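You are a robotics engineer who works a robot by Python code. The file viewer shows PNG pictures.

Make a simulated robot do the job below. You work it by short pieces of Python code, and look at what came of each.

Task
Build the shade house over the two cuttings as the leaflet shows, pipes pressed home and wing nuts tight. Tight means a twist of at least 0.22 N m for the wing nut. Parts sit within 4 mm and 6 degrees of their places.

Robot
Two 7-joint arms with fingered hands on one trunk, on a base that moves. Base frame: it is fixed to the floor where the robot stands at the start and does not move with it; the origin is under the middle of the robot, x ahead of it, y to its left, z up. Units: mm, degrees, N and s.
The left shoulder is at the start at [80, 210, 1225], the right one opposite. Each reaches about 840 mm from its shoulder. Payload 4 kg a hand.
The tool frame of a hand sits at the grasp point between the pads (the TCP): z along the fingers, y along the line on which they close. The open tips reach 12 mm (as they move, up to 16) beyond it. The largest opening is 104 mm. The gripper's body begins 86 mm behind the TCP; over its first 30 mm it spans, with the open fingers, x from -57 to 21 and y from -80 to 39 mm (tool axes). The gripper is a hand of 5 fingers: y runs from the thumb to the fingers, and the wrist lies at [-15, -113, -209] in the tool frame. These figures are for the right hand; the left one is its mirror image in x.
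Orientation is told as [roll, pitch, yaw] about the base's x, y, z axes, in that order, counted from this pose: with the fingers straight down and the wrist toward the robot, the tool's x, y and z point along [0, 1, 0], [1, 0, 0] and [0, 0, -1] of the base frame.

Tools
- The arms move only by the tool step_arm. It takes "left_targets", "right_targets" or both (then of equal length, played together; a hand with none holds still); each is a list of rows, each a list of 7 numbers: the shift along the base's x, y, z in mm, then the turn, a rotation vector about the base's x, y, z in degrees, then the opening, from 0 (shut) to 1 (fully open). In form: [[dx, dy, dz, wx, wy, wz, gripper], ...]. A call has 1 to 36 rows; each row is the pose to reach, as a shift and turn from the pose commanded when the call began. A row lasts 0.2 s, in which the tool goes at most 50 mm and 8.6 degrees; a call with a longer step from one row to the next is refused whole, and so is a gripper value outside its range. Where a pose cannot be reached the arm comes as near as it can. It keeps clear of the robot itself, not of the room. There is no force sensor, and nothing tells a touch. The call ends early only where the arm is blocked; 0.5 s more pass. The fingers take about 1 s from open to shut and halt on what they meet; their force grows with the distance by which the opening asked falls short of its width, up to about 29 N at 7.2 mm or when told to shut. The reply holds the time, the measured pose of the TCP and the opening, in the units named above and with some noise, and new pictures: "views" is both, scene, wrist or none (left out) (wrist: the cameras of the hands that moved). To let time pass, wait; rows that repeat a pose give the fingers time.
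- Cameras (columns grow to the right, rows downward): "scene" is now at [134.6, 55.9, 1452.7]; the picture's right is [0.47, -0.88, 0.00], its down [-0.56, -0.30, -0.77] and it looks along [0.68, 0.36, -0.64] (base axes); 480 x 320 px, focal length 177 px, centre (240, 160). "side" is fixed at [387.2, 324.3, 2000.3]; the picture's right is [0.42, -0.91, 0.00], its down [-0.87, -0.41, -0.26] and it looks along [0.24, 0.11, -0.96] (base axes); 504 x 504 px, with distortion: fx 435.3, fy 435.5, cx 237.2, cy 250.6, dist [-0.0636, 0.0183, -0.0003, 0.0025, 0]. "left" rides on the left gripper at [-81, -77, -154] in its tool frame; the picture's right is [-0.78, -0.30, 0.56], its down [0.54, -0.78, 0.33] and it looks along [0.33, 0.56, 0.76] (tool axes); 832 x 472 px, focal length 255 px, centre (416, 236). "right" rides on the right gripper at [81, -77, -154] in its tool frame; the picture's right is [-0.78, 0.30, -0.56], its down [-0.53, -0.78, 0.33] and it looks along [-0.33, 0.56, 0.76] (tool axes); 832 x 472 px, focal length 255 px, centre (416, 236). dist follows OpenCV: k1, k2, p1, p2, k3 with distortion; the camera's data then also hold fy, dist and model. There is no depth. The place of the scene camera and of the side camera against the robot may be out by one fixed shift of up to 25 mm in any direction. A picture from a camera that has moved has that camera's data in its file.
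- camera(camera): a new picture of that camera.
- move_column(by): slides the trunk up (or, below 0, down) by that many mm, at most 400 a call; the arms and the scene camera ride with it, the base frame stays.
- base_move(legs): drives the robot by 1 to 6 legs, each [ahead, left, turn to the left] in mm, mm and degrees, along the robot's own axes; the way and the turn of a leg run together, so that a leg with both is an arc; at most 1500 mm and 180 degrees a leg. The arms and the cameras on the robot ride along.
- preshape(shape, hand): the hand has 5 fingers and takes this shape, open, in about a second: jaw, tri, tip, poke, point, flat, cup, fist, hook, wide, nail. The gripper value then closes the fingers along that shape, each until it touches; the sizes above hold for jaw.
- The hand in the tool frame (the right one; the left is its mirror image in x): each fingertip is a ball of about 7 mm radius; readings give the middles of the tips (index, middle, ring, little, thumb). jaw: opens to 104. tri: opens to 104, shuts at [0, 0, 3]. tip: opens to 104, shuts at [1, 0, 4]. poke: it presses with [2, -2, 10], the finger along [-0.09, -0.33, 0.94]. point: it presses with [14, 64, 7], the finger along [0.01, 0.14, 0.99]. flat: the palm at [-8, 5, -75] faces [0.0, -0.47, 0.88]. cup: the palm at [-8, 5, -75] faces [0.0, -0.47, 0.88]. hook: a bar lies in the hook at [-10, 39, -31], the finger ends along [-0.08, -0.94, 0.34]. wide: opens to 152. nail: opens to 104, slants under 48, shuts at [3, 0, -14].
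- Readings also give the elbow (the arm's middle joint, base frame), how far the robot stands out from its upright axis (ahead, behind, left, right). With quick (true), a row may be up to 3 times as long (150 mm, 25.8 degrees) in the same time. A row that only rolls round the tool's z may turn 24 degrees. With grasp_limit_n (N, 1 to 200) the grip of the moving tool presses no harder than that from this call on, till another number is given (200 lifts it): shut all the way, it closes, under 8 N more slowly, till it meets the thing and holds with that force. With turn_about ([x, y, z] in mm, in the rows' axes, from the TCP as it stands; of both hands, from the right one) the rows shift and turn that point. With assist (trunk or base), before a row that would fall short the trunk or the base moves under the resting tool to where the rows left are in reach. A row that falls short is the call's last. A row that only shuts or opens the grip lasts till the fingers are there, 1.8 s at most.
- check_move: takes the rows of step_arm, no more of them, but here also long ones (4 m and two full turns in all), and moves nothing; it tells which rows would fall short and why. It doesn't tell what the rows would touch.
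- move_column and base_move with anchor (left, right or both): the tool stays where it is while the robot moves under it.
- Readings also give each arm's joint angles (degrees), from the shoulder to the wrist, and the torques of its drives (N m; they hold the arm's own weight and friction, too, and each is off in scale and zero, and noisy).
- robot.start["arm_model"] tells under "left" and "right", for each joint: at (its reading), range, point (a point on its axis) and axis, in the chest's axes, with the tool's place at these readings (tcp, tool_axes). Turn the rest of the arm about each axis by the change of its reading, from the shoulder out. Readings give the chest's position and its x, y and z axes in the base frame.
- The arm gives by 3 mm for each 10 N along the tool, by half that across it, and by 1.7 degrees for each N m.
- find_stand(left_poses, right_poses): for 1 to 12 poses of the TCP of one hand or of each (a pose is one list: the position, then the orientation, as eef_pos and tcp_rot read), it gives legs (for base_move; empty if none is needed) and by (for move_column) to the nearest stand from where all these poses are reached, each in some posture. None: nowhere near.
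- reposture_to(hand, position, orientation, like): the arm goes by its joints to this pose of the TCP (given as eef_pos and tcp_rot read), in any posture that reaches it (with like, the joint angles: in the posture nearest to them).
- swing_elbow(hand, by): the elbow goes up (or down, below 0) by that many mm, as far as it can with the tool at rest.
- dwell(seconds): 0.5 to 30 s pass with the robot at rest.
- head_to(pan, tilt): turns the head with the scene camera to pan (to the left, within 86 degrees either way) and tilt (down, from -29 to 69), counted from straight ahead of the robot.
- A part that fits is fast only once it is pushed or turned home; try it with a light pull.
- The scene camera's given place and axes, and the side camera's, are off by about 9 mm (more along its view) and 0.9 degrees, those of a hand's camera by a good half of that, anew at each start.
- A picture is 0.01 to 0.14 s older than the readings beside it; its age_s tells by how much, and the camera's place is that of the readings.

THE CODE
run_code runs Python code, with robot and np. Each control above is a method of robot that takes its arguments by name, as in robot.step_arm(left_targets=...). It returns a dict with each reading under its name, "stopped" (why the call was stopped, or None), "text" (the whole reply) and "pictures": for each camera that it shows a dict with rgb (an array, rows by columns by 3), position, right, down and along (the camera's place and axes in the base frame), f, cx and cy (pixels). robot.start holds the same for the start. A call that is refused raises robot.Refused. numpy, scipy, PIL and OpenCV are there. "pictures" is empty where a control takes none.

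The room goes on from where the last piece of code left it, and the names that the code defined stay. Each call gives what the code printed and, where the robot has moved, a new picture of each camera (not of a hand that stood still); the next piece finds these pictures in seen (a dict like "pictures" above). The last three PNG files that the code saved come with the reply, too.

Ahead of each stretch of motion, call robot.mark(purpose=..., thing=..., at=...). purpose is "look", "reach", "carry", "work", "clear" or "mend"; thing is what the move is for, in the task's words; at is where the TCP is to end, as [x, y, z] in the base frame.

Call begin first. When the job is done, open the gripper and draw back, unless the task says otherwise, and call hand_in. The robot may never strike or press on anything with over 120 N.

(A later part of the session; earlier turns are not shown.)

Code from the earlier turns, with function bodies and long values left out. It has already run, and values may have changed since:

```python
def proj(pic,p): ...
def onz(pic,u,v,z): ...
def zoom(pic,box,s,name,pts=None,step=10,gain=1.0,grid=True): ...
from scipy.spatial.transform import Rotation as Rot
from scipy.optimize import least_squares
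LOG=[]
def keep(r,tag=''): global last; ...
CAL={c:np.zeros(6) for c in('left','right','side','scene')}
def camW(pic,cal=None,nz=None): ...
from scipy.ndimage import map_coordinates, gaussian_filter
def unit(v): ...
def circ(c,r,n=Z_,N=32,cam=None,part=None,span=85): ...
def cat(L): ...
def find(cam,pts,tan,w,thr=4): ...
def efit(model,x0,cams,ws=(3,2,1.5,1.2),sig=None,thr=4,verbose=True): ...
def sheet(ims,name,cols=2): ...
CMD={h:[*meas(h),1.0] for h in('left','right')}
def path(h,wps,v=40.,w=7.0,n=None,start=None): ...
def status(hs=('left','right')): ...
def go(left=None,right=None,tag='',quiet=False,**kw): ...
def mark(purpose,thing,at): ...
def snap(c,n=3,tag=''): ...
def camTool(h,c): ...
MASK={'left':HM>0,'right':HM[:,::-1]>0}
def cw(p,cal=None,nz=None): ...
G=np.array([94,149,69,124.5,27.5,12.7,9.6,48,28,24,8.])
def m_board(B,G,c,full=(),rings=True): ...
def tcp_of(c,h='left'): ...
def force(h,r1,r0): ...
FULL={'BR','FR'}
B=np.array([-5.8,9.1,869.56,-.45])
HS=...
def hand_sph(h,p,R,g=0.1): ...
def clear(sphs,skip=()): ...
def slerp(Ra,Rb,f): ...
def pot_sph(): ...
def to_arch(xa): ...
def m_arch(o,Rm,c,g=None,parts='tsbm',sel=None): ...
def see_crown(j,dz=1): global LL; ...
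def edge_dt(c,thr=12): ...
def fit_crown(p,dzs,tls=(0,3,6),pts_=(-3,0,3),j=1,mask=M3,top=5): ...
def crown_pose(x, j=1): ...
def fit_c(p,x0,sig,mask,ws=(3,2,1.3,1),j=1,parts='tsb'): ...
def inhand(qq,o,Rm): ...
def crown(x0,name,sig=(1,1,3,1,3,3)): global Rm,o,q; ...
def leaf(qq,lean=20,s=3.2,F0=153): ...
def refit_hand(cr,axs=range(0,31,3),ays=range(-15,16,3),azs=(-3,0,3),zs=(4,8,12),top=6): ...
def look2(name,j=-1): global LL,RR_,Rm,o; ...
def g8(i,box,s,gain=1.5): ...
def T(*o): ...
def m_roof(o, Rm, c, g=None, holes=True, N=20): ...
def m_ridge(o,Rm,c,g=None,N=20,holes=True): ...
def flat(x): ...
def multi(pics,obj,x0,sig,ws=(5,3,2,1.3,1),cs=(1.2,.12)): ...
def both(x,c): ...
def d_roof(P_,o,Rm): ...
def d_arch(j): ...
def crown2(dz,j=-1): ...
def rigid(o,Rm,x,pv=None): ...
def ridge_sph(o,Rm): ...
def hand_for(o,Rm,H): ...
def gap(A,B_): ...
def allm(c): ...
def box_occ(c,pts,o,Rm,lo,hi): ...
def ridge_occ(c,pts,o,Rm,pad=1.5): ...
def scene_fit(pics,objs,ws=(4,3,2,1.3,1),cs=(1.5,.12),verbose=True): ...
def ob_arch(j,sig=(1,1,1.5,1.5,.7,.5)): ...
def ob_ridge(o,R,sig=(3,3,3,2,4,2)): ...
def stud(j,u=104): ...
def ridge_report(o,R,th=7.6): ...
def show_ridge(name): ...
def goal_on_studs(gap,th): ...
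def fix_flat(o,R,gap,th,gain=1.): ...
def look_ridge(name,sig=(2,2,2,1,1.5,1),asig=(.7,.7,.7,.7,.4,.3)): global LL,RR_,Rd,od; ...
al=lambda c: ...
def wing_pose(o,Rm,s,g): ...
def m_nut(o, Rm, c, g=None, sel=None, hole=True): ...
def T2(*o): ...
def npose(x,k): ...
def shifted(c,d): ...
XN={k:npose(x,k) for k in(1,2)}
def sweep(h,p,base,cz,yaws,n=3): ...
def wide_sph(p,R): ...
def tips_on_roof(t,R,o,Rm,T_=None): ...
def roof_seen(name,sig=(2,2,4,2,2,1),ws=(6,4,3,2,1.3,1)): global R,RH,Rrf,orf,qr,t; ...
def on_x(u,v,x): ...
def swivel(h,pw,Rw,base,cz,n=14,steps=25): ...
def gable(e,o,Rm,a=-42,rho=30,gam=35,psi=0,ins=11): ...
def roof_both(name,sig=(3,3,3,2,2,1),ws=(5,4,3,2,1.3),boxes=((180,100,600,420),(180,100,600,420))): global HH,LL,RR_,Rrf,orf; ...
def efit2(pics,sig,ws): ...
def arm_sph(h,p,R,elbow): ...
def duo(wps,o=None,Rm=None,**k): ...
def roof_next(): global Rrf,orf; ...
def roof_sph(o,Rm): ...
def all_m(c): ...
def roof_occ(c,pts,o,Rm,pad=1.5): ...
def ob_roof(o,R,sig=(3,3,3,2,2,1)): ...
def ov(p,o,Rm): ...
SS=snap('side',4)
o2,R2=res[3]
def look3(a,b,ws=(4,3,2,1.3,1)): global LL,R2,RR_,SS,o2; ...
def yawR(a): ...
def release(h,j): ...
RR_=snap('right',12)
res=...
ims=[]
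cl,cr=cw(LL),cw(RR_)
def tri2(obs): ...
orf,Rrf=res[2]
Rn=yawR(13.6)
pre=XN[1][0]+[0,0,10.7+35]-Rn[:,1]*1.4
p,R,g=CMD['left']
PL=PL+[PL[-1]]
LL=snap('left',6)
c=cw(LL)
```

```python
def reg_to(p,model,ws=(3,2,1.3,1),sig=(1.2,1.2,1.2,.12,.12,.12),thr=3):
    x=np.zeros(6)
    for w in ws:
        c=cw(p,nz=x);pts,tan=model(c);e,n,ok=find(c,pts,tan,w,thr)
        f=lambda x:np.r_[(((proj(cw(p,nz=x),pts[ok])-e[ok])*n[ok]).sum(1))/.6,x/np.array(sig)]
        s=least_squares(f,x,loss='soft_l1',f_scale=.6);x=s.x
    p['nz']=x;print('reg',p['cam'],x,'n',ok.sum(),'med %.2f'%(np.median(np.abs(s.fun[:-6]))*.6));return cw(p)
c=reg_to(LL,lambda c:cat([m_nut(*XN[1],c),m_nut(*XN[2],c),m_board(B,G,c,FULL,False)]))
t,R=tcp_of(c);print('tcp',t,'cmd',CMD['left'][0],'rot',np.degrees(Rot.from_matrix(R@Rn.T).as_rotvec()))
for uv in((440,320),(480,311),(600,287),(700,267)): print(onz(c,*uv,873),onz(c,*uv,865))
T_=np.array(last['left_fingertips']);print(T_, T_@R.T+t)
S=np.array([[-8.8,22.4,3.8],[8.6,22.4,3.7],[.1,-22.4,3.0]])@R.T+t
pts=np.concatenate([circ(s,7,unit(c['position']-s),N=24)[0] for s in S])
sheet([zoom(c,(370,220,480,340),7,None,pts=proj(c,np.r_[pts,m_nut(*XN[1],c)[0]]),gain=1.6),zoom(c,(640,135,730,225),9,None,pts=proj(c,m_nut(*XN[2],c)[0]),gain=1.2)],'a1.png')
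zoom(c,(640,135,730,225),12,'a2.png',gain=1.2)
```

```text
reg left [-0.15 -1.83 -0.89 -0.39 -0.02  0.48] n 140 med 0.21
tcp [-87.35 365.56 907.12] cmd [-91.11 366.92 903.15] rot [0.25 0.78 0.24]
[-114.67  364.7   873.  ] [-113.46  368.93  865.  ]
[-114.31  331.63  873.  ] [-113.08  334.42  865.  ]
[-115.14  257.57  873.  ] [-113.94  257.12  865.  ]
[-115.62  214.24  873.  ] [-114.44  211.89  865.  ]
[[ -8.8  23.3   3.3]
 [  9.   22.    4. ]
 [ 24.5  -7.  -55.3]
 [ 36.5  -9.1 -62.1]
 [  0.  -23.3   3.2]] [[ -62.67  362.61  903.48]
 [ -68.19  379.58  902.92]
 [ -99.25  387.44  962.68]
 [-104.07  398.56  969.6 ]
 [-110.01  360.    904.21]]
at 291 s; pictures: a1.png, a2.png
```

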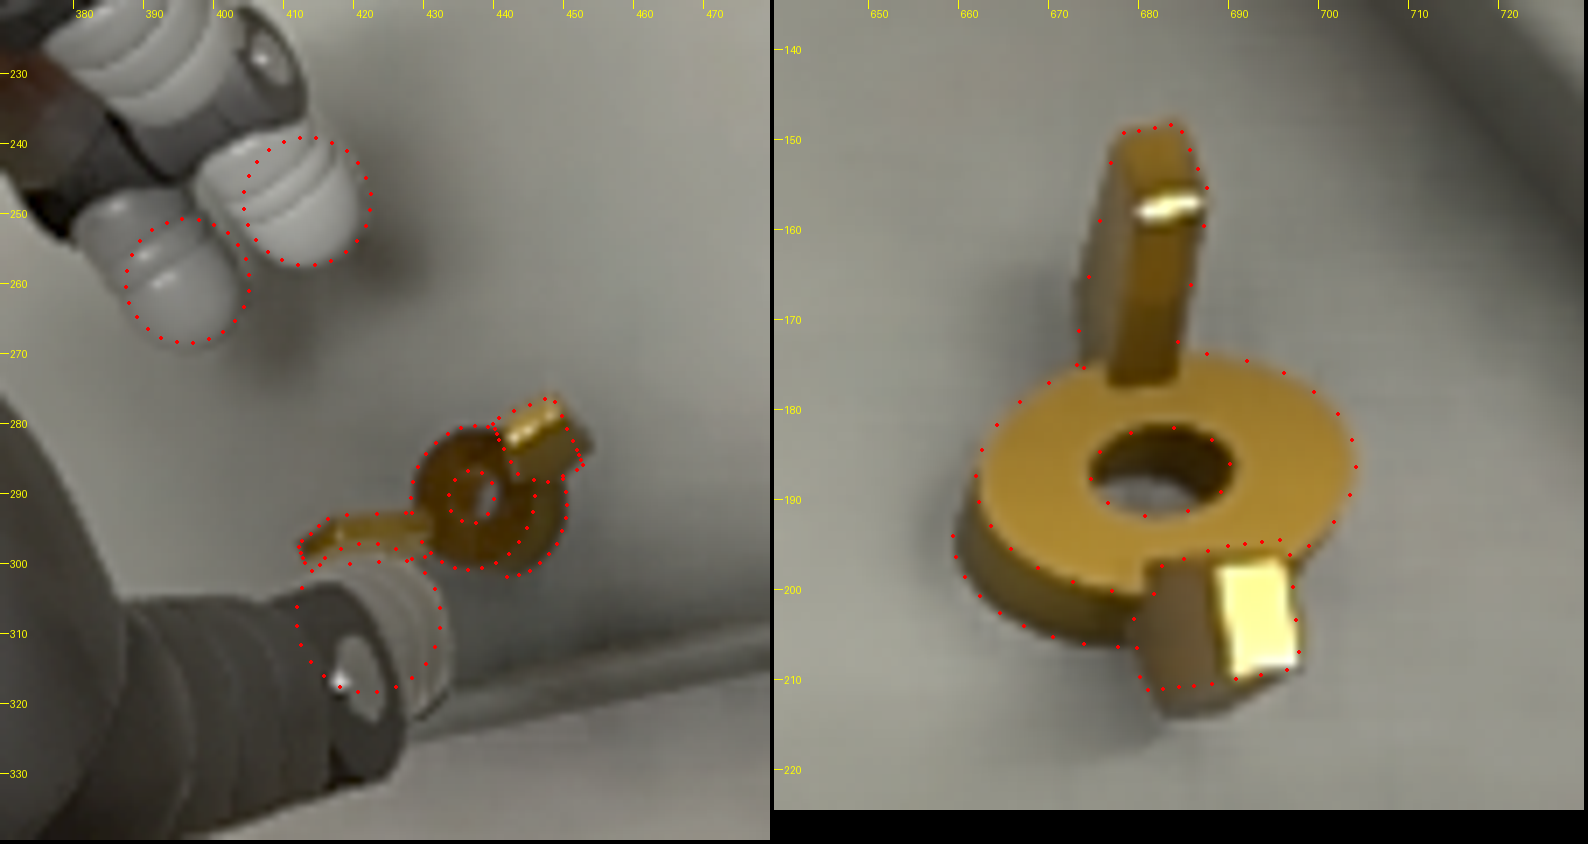

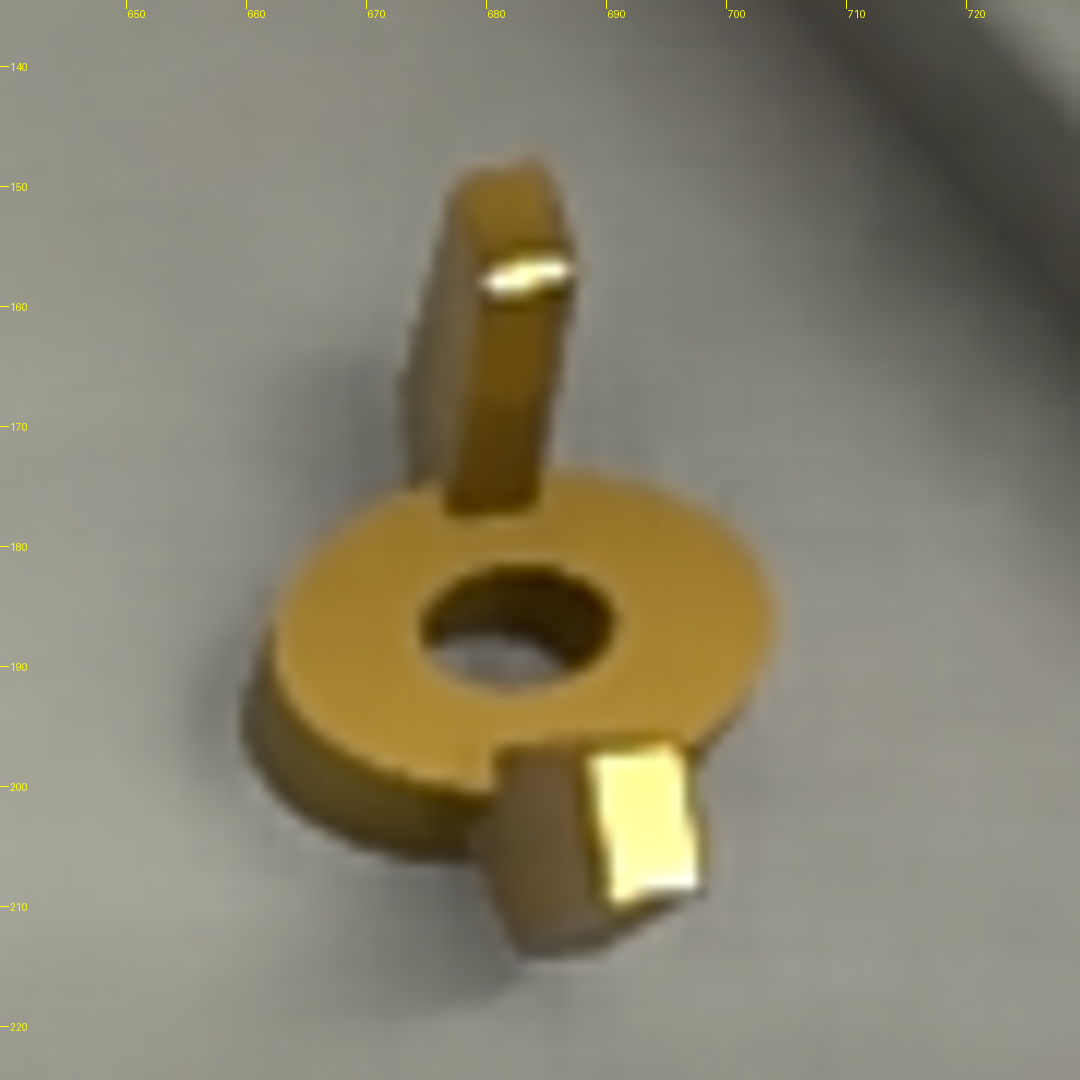

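```python
cands=[]
for i,p in enumerate(LOG):
    if p['cam'] in('left','right'):
        c=camW(p);X=np.array([-113.,350,868]);d=X-c['position'];u=proj(c,X[None])[0]
        if d@c['along']>30 and 10<u[0]<820 and 10<u[1]<460 and np.linalg.norm(d)<520 and not MASK[p['cam']][int(u[1]),int(u[0])]:
            cands.append((i,p['cam'],p['rd'].get('time'),c['position'].round().tolist(),round(np.linalg.norm(d)),u.round().tolist(),'nz' in p))
s=set()
for a in cands:
    if (a[1],a[2]) in s: continue
    s.add((a[1],a[2]));print(a)
c=cw(LL)
sheet([zoom(c,(730,170,832,272),8,None,gain=1.3),zoom(c,(420,270,520,350),8,None,gain=1.8)],'b1.png')
```

```text
(73, 'left', 57.2, [-135.0, 44.0, 1151.0], 417, [341.0, 414.0], False)
(76, 'left', 57.9, [-140.0, 44.0, 1145.0], 413, [343.0, 411.0], False)
(79, 'left', 59.9, [-140.0, 42.0, 1117.0], 397, [325.0, 417.0], False)
(81, 'left', 61.8, [-138.0, 39.0, 1107.0], 393, [316.0, 425.0], False)
(83, 'left', 63.2, [-139.0, 42.0, 1122.0], 400, [327.0, 417.0], False)
(88, 'left', 65.1, [-150.0, 54.0, 1158.0], 416, [354.0, 403.0], False)
(91, 'left', 67.8, [-150.0, 56.0, 1117.0], 387, [331.0, 409.0], False)
(93, 'left', 69.0, [-153.0, 56.0, 1113.0], 385, [328.0, 409.0], False)
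(95, 'left', 70.5, [-151.0, 52.0, 1120.0], 392, [330.0, 408.0], False)
(114, 'left', 93.5, [-101.0, 235.0, 1135.0], 290, [483.0, 406.0], False)
(118, 'left', 95.1, [-154.0, 156.0, 1117.0], 318, [393.0, 377.0], False)
(120, 'left', 97.4, [-154.0, 156.0, 1059.0], 275, [354.0, 382.0], False)
(128, 'left', 108.8, [-100.0, 316.0, 1121.0], 256, [567.0, 380.0], False)
(130, 'left', 111.7, [-101.0, 318.0, 1060.0], 195, [558.0, 386.0], False)
(139, 'left', 126.9, [-147.0, 220.0, 1184.0], 344, [468.0, 359.0], True)
(148, 'left', 139.6, [-147.0, 220.0, 1184.0], 344, [468.0, 359.0], True)
(151, 'left', 140.7, [-147.0, 220.0, 1184.0], 344, [468.0, 359.0], True)
(154, 'left', 142.7, [-147.0, 220.0, 1184.0], 344, [468.0, 359.0], True)
(157, 'left', 144.2, [-148.0, 218.0, 1185.0], 345, [467.0, 359.0], True)
(159, 'left', 145.7, [-148.0, 219.0, 1185.0], 345, [467.0, 359.0], True)
(311, 'left', 282.9, [-44.0, 224.0, 1324.0], 478, [226.0, 170.0], True)
(318, 'left', 284.3, [-43.0, 225.0, 1269.0], 426, [206.0, 168.0], False)
(323, 'left', 285.8, [-46.0, 225.0, 1254.0], 411, [201.0, 170.0], False)
(328, 'left', 287.5, [-46.0, 269.0, 1255.0], 401, [234.0, 196.0], False)
(334, 'left', 290.7, [-144.0, 269.0, 1055.0], 206, [459.0, 315.0], False)
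at 291 s; pictures: b1.png
```

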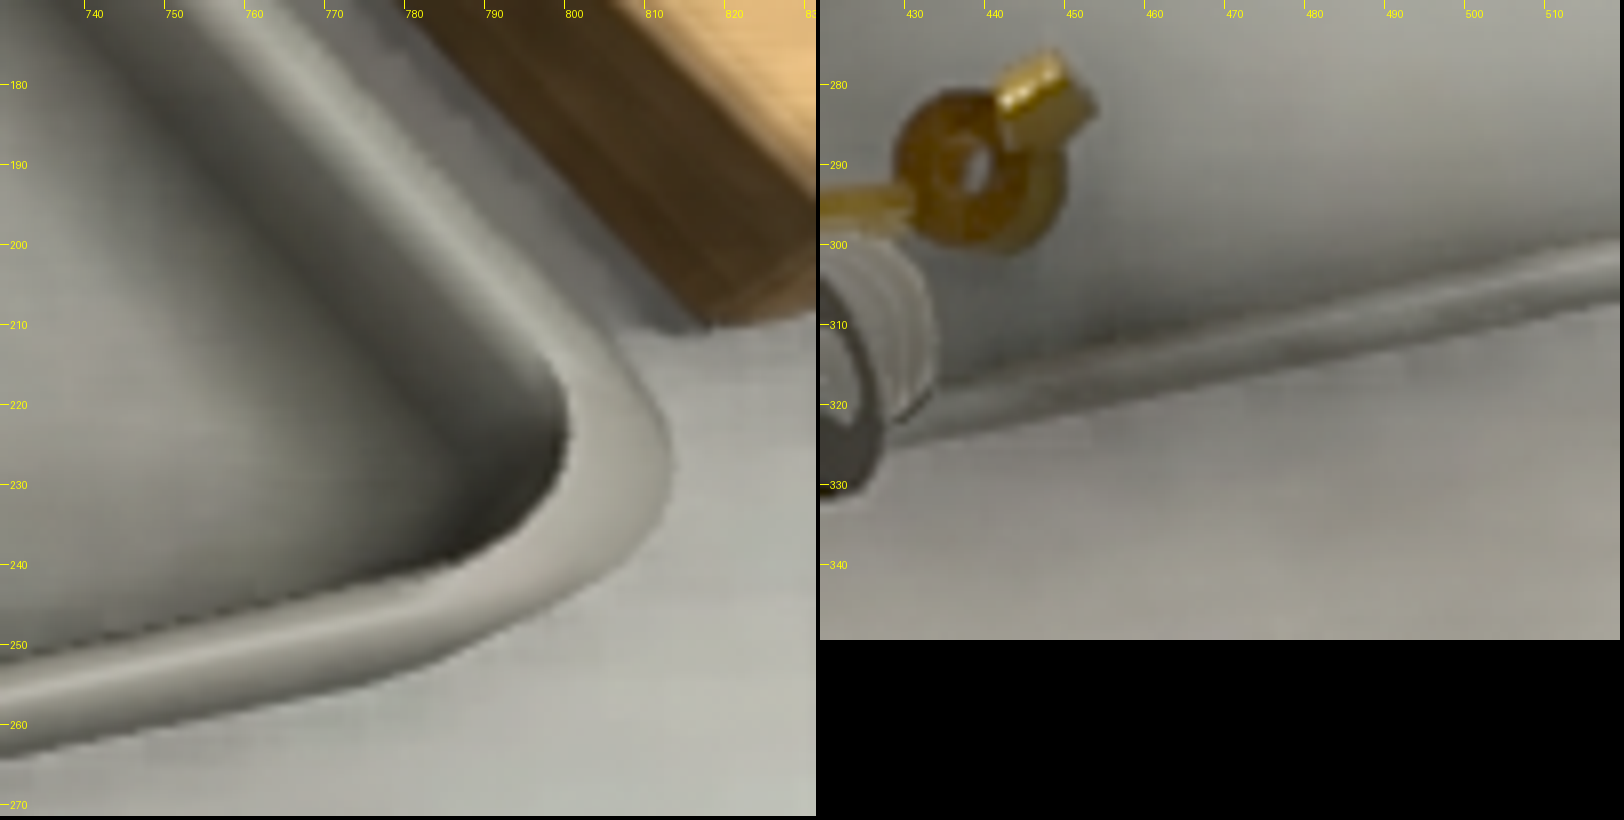

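```python
c=cw(LL)
for uv in((770,185),(790,207),(755,170)): print('right rim',onz(c,*uv,871))
mark('reach','wing nut',XN[1][0]+[0,0,11])
r=keep(robot.preshape(shape='tip',hand='left'));CMD['left'][2]=1.
print(r['left_fingertips'],r['left_opening']);status(['left'])
print(HS)
```

```text
right rim [-84.46 173.8  871.  ]
right rim [-97.32 173.84 871.  ]
right rim [-74.75 174.14 871.  ]
[[-0.1, 55.2, 4.4], [9.0, -3.4, -43.3], [24.5, -7.0, -55.3], [36.5, -9.1, -62.1], [0.8, -59.2, 1.6]] 94.3
left at [-87.96 365.3  906.6 ] off [ 3.15 -1.62  3.45] rot off [ 0.    0.41 -0.  ] open 94.3 q [92, 40, -71, 84, 43, -61, -9]
[[   0.   15.    2.   11.]
 [   0.  -15.    2.   11.]
 [   0.   30.  -25.   14.]
 [  -5.   42.  -52.   20.]
 [ -38.   35.  -62.   21.]
 [ -30.   -7.  -62.   14.]
 [   0.  -28.  -28.   14.]
 [   0.  -40.  -60.   22.]
 [ -17.   -3.  -92.   40.]
 [ -15.  -45. -125.   38.]
 [ -15.  -80. -165.   40.]
 [ -15. -113. -209.   58.]
 [  81.  -77. -154.   28.]
 [  40.  -80. -165.   16.]]
at 292 s; pictures: scene, left, side
```

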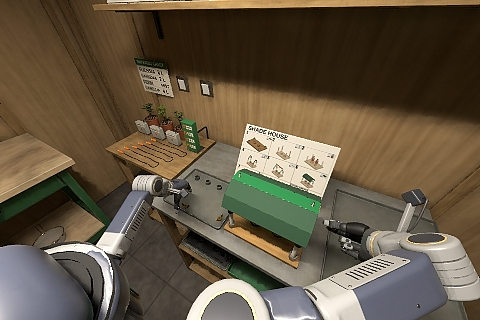

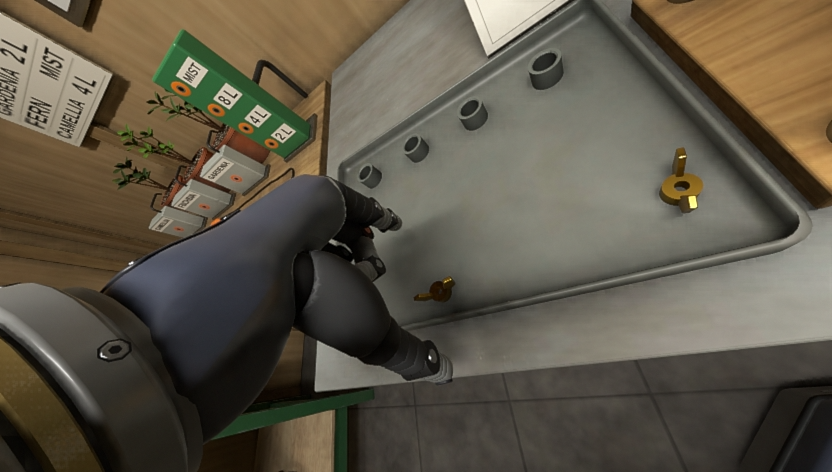

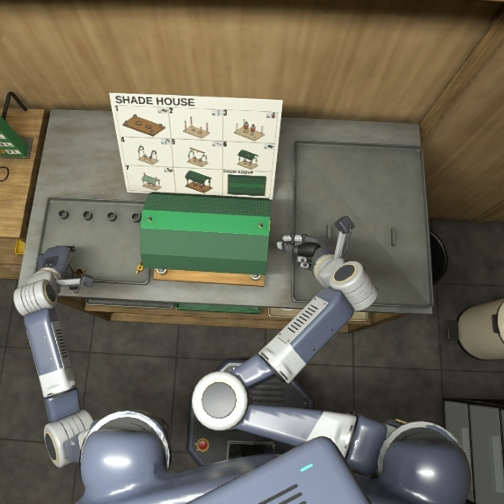

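```python
Rn=yawR(58)
p=XN[1][0]+[0,0,10.7+17]-np.array([3.3,-1.5,3.5])
PL=path('left',[(p+[0,0,6],yawR(48),.26),(p,Rn,.25)],v=12,w=7.5)
PL=PL+[PL[-1]]
print(len(PL))
mark('reach','wing nut',p)
r=go(left=PL,tag='pre n1b')
def nut_look(name,box=(365,215,475,325),extra=()):
    global LL,t,R,c
    LL=snap('left',6)
    c=reg_to(LL,lambda c:cat([m_nut(*XN[k],c) for k in NUTS]+[m_board(B,G,c,FULL,False)]))
    t,R=tcp_of(c);print('tcp',t,'cmd',CMD['left'][0],'rot',np.degrees(Rot.from_matrix(R@CMD['left'][1].T).as_rotvec()))
    T_=np.array(last['left_fingertips'])[[0,4]];S=T_@R.T+t;print(T_.tolist(),S.round(1).tolist(),'nut in tool',R.T@(XN[NUTS[0]][0]-t))
    pts=np.concatenate([circ(s,7,unit(c['position']-s),N=24)[0] for s in S])
    sheet([zoom(c,box,7,None,pts=proj(c,np.r_[pts,m_nut(*XN[NUTS[0]],c)[0]]),gain=1.6),zoom(c,box,7,None,gain=1.8)],name)
NUTS=[1,2]
nut_look('a1.png')
```

```text
9
left at [-89.72 368.4  885.1 ] off [ 3.33 -0.35  3.45] rot off [-0.37  0.35  0.3 ] open 24.2 q [80, 30, -64, 86, 1, -72, 45]
reg left [-0.57  0.37 -0.6  -0.08 -0.05 -0.08] n 29 med 0.41
tcp [-89.92 368.99 885.22] cmd [-93.05 368.75 881.65] rot [-0.25  0.26  0.36]
[[-0.4, 20.8, 3.4], [0.0, -20.1, 2.6]] [[-78.7, 386.5, 881.7], [-100.5, 351.9, 882.7]] nut in tool [-1.1  -1.23 27.77]
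at 294 s; pictures: scene, left, side, a1.png
```

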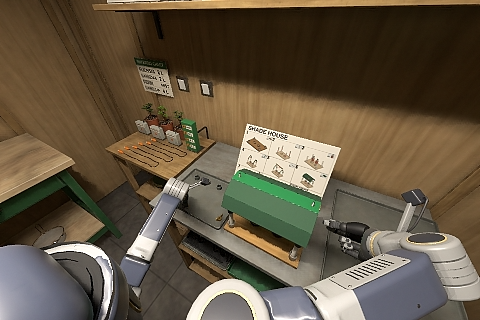

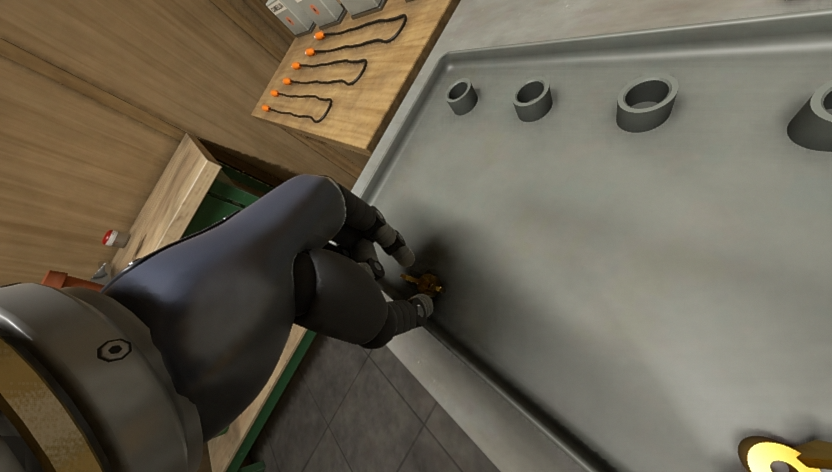

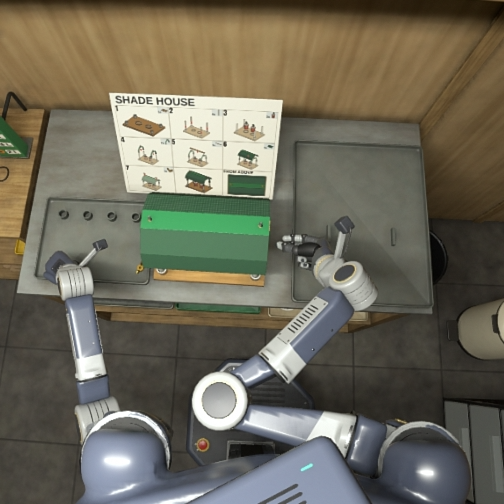

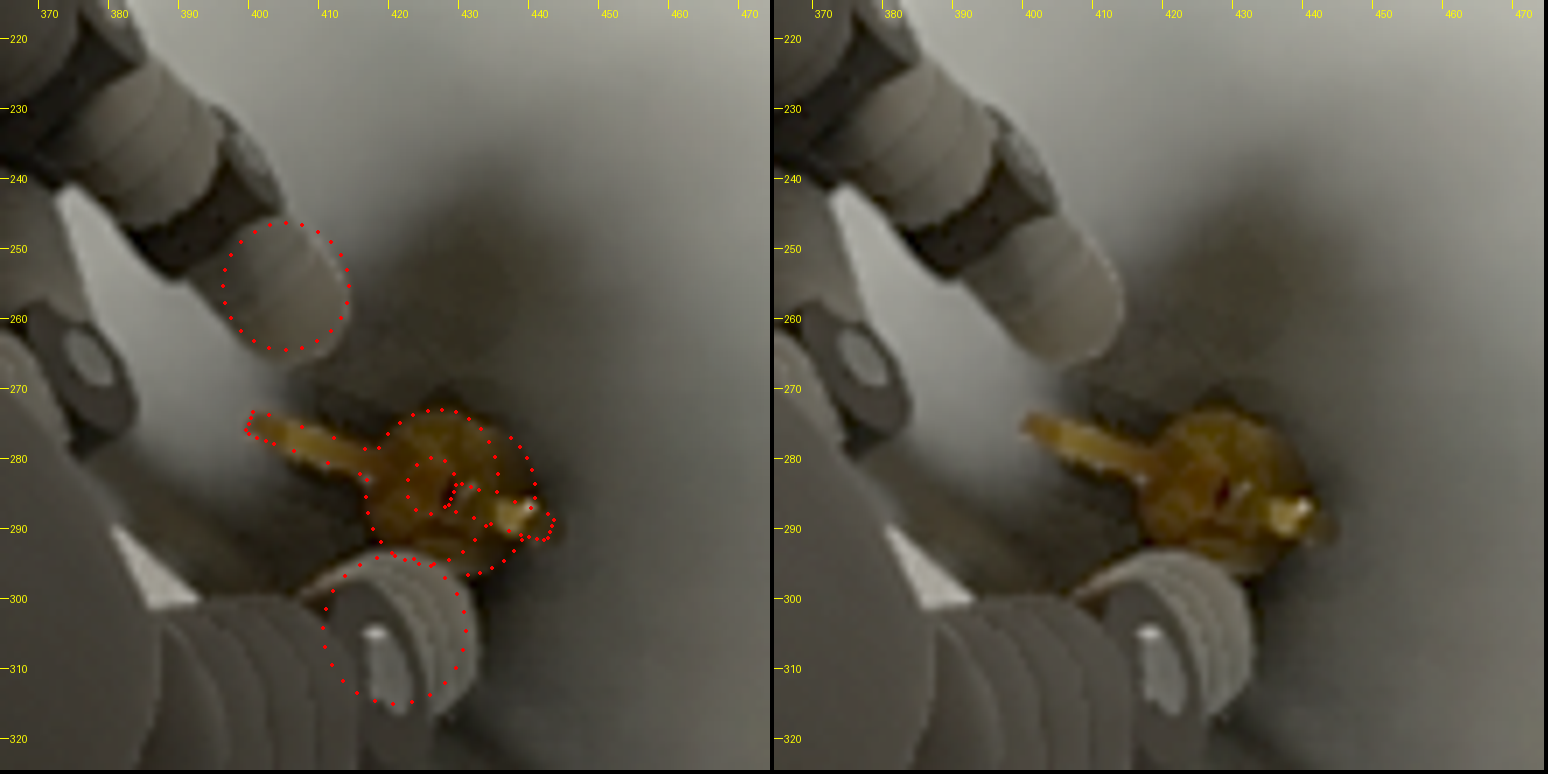

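```python
p=CMD['left'][0]+np.r_[XN[1][0][:2]-t[:2],868.2-t[2]]
PL=path('left',[(p+[0,0,9],None,.24),(p,None,.24)],v=6,n=4)
PL=PL+[PL[-1]]
mark('reach','wing nut',p)
r0=dict(last)
r=go(left=PL,tag='at n1');print(force('left',last,r0))
nut_look('b1.png')
```

```text
left at [-87.83 365.89 867.7 ] off [ 5.06 -1.11  3.06] rot off [-0.29  0.3   0.2 ] open 24.5 q [79, 28, -65, 84, 0, -69, 46]
[-0.32 -1.13  0.14]
reg left [-0.24  0.39  0.26  0.   -0.    0.01] n 13 med 0.47
tcp [-87.43 365.38 867.41] cmd [-92.89 367.   864.64] rot [-0.25  0.18  0.13]
[[-0.5, 18.8, 5.3], [-0.6, -21.0, 3.0]] [[-77.1, 381.1, 862.0], [-98.0, 347.2, 864.5]] nut in tool [2.96 0.41 9.96]
at 295 s; pictures: scene, left, side, b1.png
```

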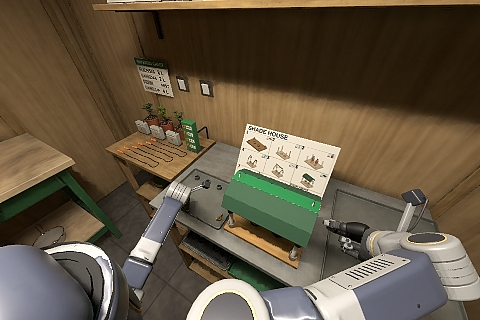

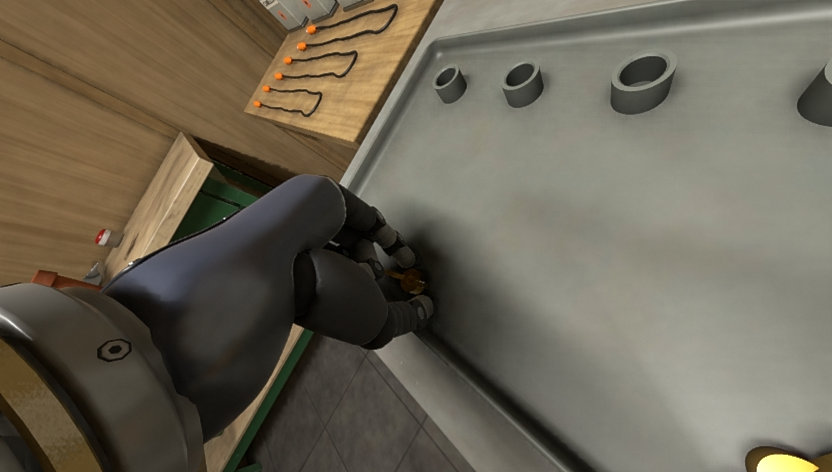

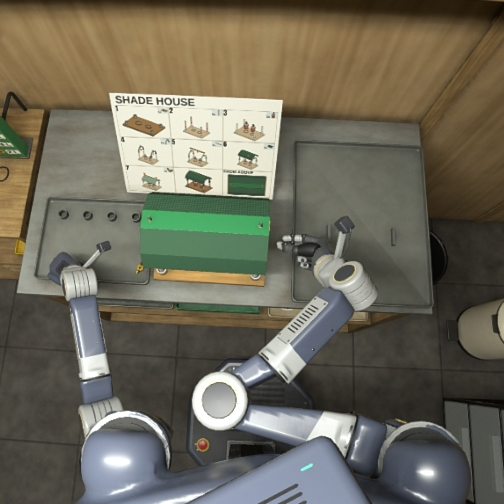

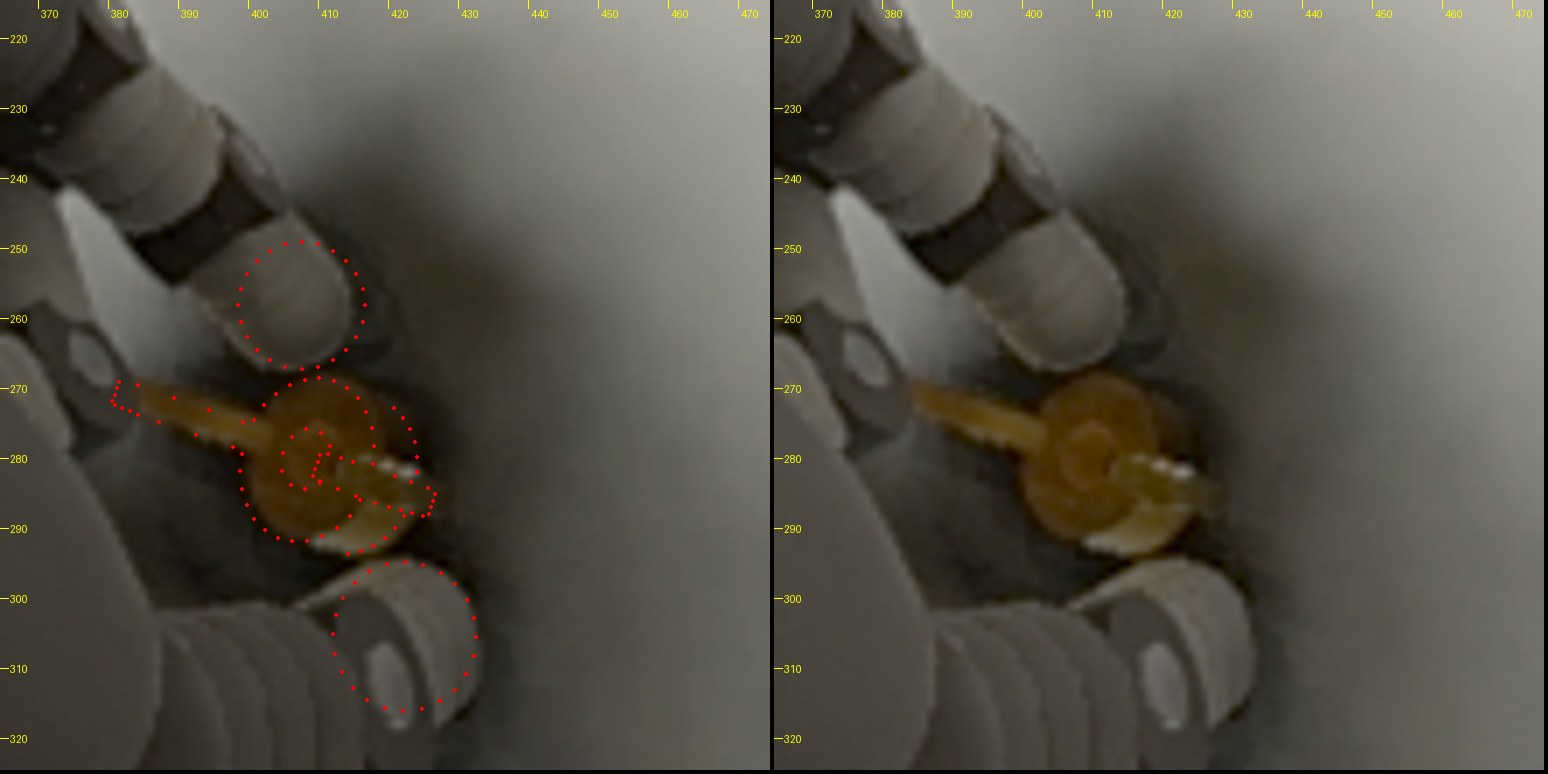

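```python
def bright(p,g=2.2):
    p['f32']=gaussian_filter(255*(np.maximum(p['rgb'].astype(np.float32),0)/255)**(1/g),(.5,.5,0));return p
def camT(p,h='left'):
    """the hand picture with its camera in the tool frame"""
    k=camTool(h,CAL[h]);c=dict(cw(p));c.update({a:k[a] for a in('position','right','down','along')});return c
LL=bright(snap('left',16));ct=camT(LL)
t,R=tcp_of(cw(LL));no,nR=R.T@(XN[1][0]-t),R.T@XN[1][1];print(no)
for z0 in(9.5,10.5,11.5):
    sel={};o_=np.array([2.,0,z0])
    x=efit(lambda x,c:m_nut(*rigid(o_,nR,x),c,sel=sel),np.zeros(6),[ct],ws=(2.5,2,1.5,1.2),sig=np.array([3,3,.01,.3,.3,4]),thr=1.5);print(rigid(o_,nR,x)[0])
def fit_tips(ct,T_,rr=(6.6,7.9)):
    out=[]
    for s,r_,span in zip(T_,rr,((-70,130),(-100,60))):
        def mdl(x,c):
            d=unit(s+np.r_[x[:2],0]-c['position']);a=unit(c['right']-d*(c['right']@d));b=np.cross(d,a);th=np.radians(np.linspace(*span,20))
            return s+np.r_[x[:2],0]+(r_+x[2])*(np.outer(np.cos(th),a)+np.outer(np.sin(th),b)),np.outer(-np.sin(th),a)+np.outer(np.cos(th),b)
        x=efit(mdl,np.zeros(3),[ct],ws=(3,2,1.5),sig=np.array([2,2,.3]),thr=1.5,verbose=False);out.append((s+np.r_[x[:2],0],r_+x[2],mdl(x,ct)[0]))
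    return out
TP=fit_tips(ct,np.array([[0,19.,3.9],[0,-20,2.8]]));print([(a.round(1),round(b,1)) for a,b,_ in TP])
sheet([zoom(ct,(370,235,450,325),9,None,pts=proj(ct,np.r_[m_nut(*rigid(o_,nR,x),ct)[0],TP[0][2],TP[1][2]]),gain=2.2),zoom(ct,(370,235,450,325),9,None,gain=2.2)],'a1.png')
```

```text
[ 3.45  0.34 10.14]
fit [0. 0. 0. 0. 0. 0.] med px 0.00 n=6
[2.  0.  9.5]
fit [0. 0. 0. 0. 0. 0.] med px 0.00 n=6
[ 2.   0.  10.5]
fit [0. 0. 0. 0. 0. 0.] med px 0.00 n=6
[ 2.   0.  11.5]
[(array([ 0. , 19. ,  3.9]), np.float64(6.6)), (array([  0. , -20. ,   2.8]), np.float64(7.9))]
at 295 s; pictures: a1.png
```

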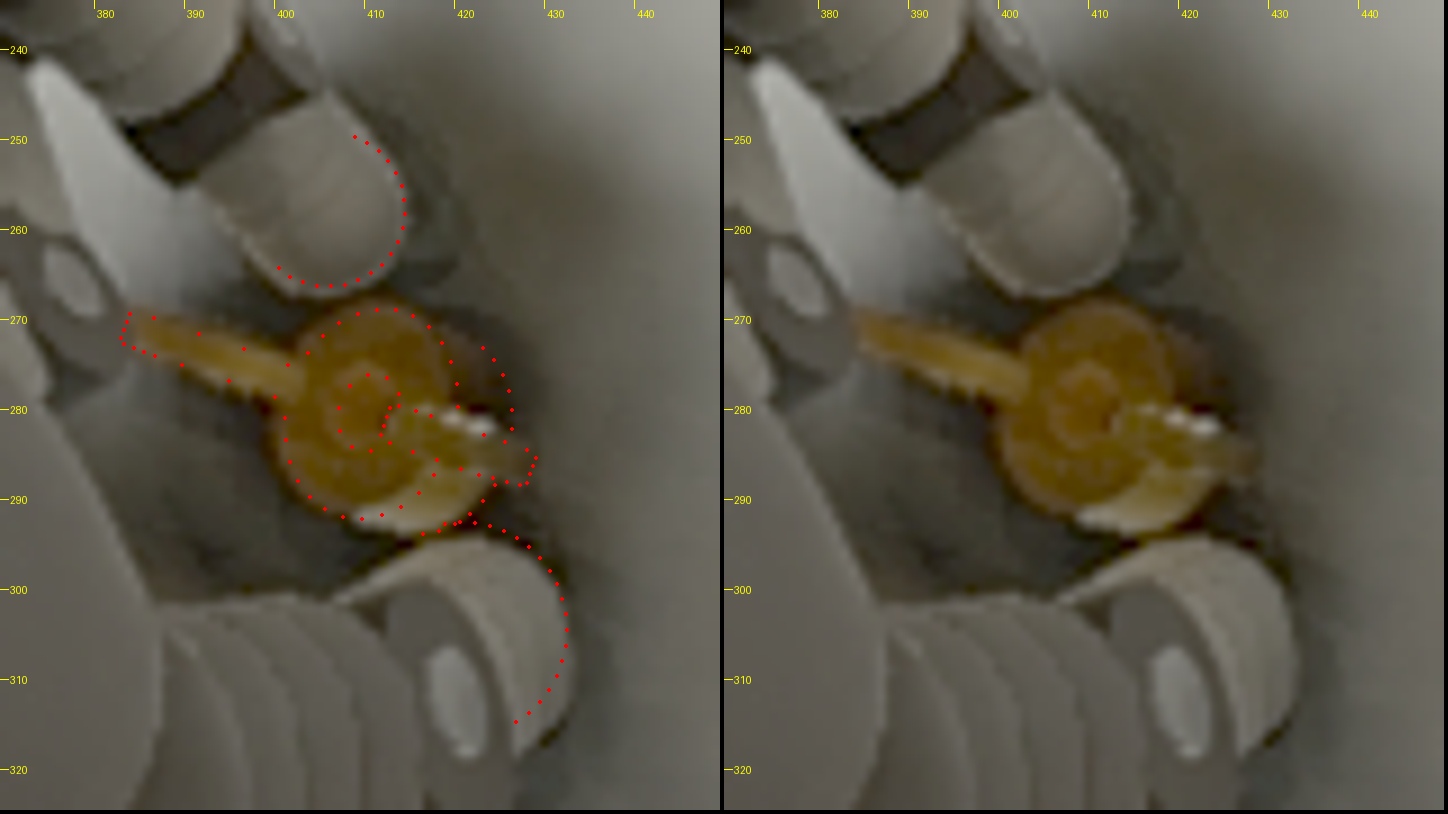

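```python
def camT(p,h='left'):
    k=camTool(h,CAL[h]);c=dict(cw(p));c.update({a:k[a] for a in('position','right','down','along')});c.pop('mask',None);return c
ct=camT(LL)
for z0 in(9.5,10.5,11.5):
    sel={};o_=np.array([2.,0,z0])
    x=efit(lambda x,c:m_nut(*rigid(o_,nR,x),c,sel=sel),np.zeros(6),[ct],ws=(2.5,2,1.5,1.2),sig=np.array([3,3,.01,.3,.3,4]),thr=1.5);print(rigid(o_,nR,x)[0])
TP=fit_tips(ct,np.array([[0,19.,3.9],[0,-20,2.8]]));print([(a.round(1),round(b,1)) for a,b,_ in TP])
zoom(ct,(370,235,450,325),9,'b1.png',pts=proj(ct,np.r_[m_nut(*rigid(o_,nR,x),ct)[0],TP[0][2],TP[1][2]]),gain=2.2)
```

```text
fit [-0.44 -0.31 -0.    0.45  0.62  1.75] med px 0.30 n=86
[ 1.56 -0.31  9.5 ]
fit [ 0.15  0.14 -0.   -0.77  2.33  1.76] med px 0.28 n=86
[ 2.15  0.14 10.5 ]
fit [ 0.46  0.51 -0.   -0.49  1.89  1.74] med px 0.35 n=86
[ 2.46  0.51 11.5 ]
[(array([ 0.6, 19.1,  3.9]), np.float64(7.4)), (array([  0.6, -21.6,   2.8]), np.float64(8.4))]
at 295 s; pictures: b1.png
```

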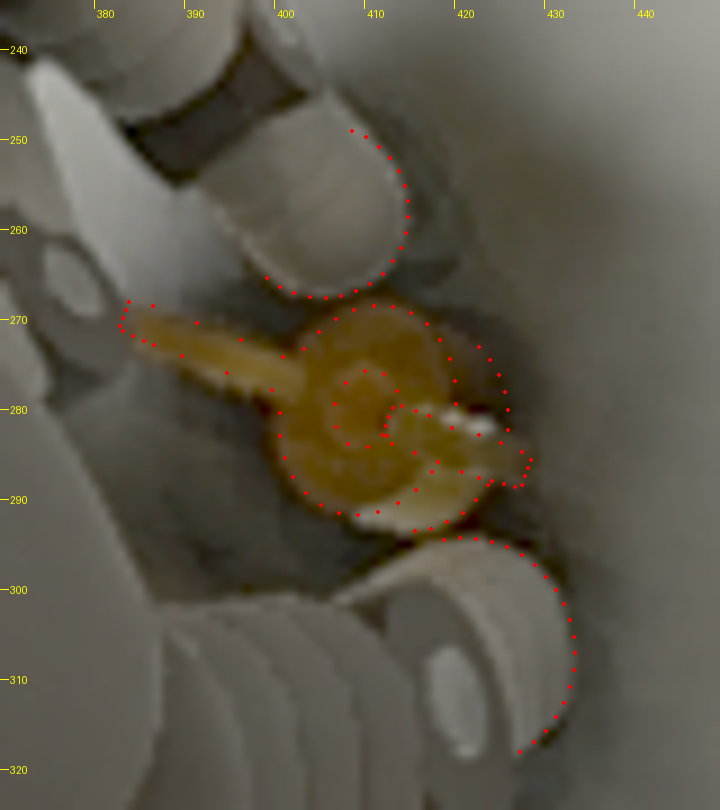

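```python
p,R,g=CMD['left'];p=p+R[:,0]*1.8
mark('reach','wing nut',p)
r=go(left=[(p,R,.21),(p,R,0.)],tag='close n1',grasp_limit_n=7);print(r['left_fingertips'])
NO,NR=np.array([.6,-.5,10.5]),nR
def nut_in_hand(name,z0=None,sig=(3,3,.7,6,6,8),ws=(3,2.5,2,1.5,1.2),box=(370,235,450,325)):
    global LL,ct,NO,NR
    LL=bright(snap('left',12));ct=camT(LL);sel={}
    x=efit(lambda x,c:m_nut(*rigid(NO,NR,x,NO+NR@[0,0,7]),c,sel=sel),np.zeros(6),[ct],ws=ws,sig=np.array(sig,float),thr=1.5);NO,NR=rigid(NO,NR,x,NO+NR@[0,0,7])
    print('nut in tool',NO,'axis',NR[:,2],'wing angle from y',np.degrees(np.arctan2(NR[0,0],NR[1,0])).round(1))
    sheet([zoom(ct,box,9,None,pts=proj(ct,m_nut(NO,NR,ct)[0]),gain=2.),zoom(ct,box,9,None,gain=2.)],name)
nut_in_hand('a1.png')
```

```text
left at [-90.13 366.62 868.1 ] off [ 4.29 -1.33  3.46] rot off [-0.29  0.3   0.2 ] open 19.7 q [81, 28, -66, 84, 0, -69, 46]
[[-0.8, 14.7, 2.9], [8.2, -4.3, -52.6], [24.9, -6.6, -60.0], [36.1, -8.1, -67.0], [0.0, -14.0, 2.0]]
fit [ 1.33  1.35  1.41 -4.37  1.64 -2.03] med px 0.21 n=84
nut in tool [ 2.14  1.38 11.88] axis [-0.03 -0.08 -1.  ] wing angle from y 47.6
at 296 s; pictures: scene, left, side, a1.png
```

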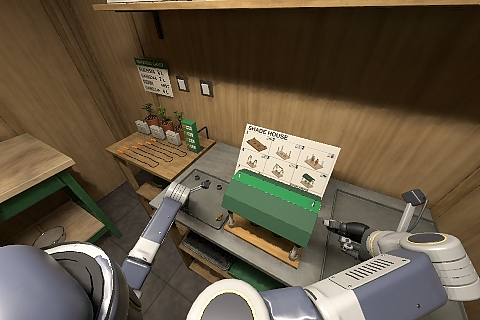

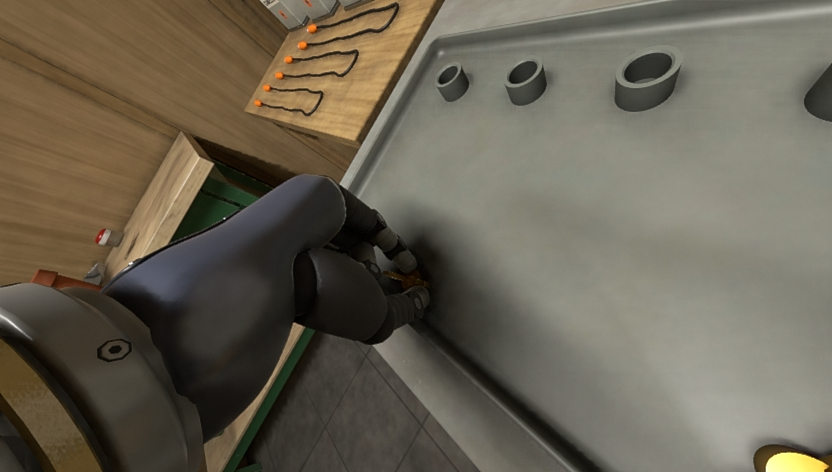

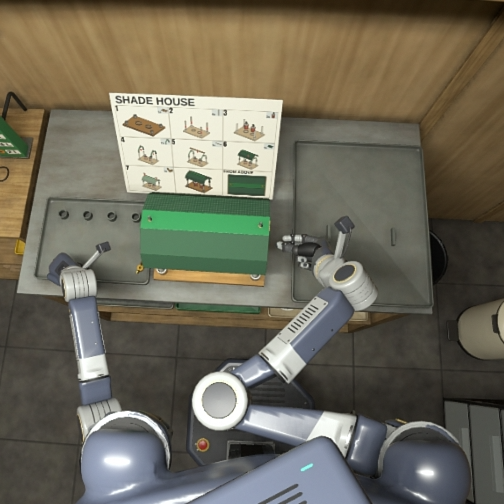

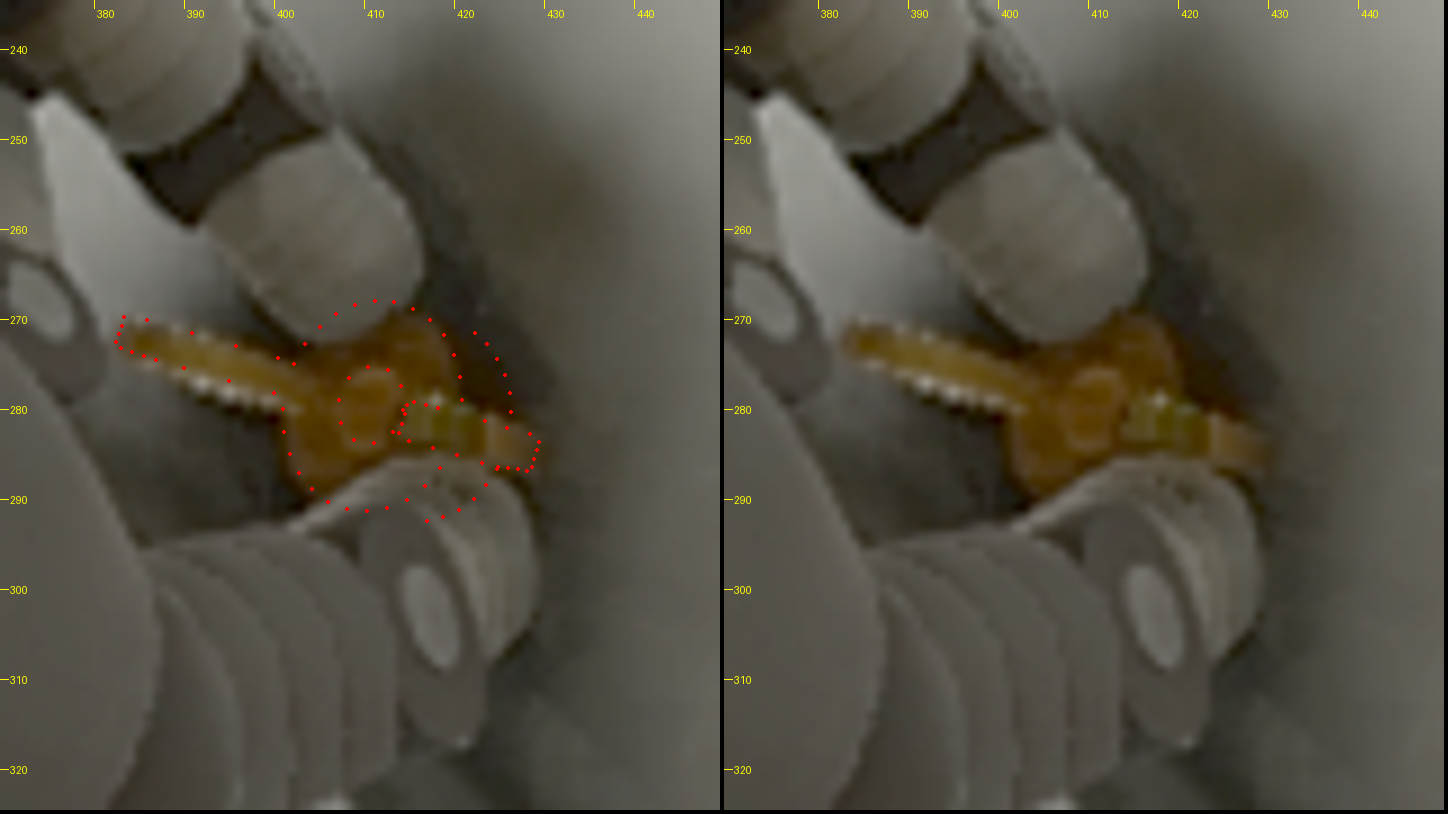

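```python
p,R,g=CMD['left']
mark('carry','wing nut',p+[0,0,36])
r=go(left=[(p+[0,0,z],R,0.) for z in(4,11,19,27,36)],tag='lift n1');print(r['left_fingertips'])
nut_in_hand('b1.png',sig=(3,3,.5,6,6,8))
```

```text
left at [-91.32 368.19 903.2 ] off [3.09 0.24 2.56] rot off [-0.29  0.3   0.2 ] open 0.1 q [80, 31, -64, 89, 3, -75, 45]
[[-0.7, 6.2, 5.1], [8.5, -4.2, -47.2], [25.0, -7.2, -55.3], [36.2, -8.2, -62.6], [0.0, -6.0, 3.4]]
fit [0.95 0.5  0.2  2.34 8.37 0.5 ] med px 0.29 n=74
nut in tool [ 4.1  1.6 12. ] axis [-0.17 -0.04 -0.98] wing angle from y 46.2
at 298 s; pictures: scene, left, side, b1.png
```

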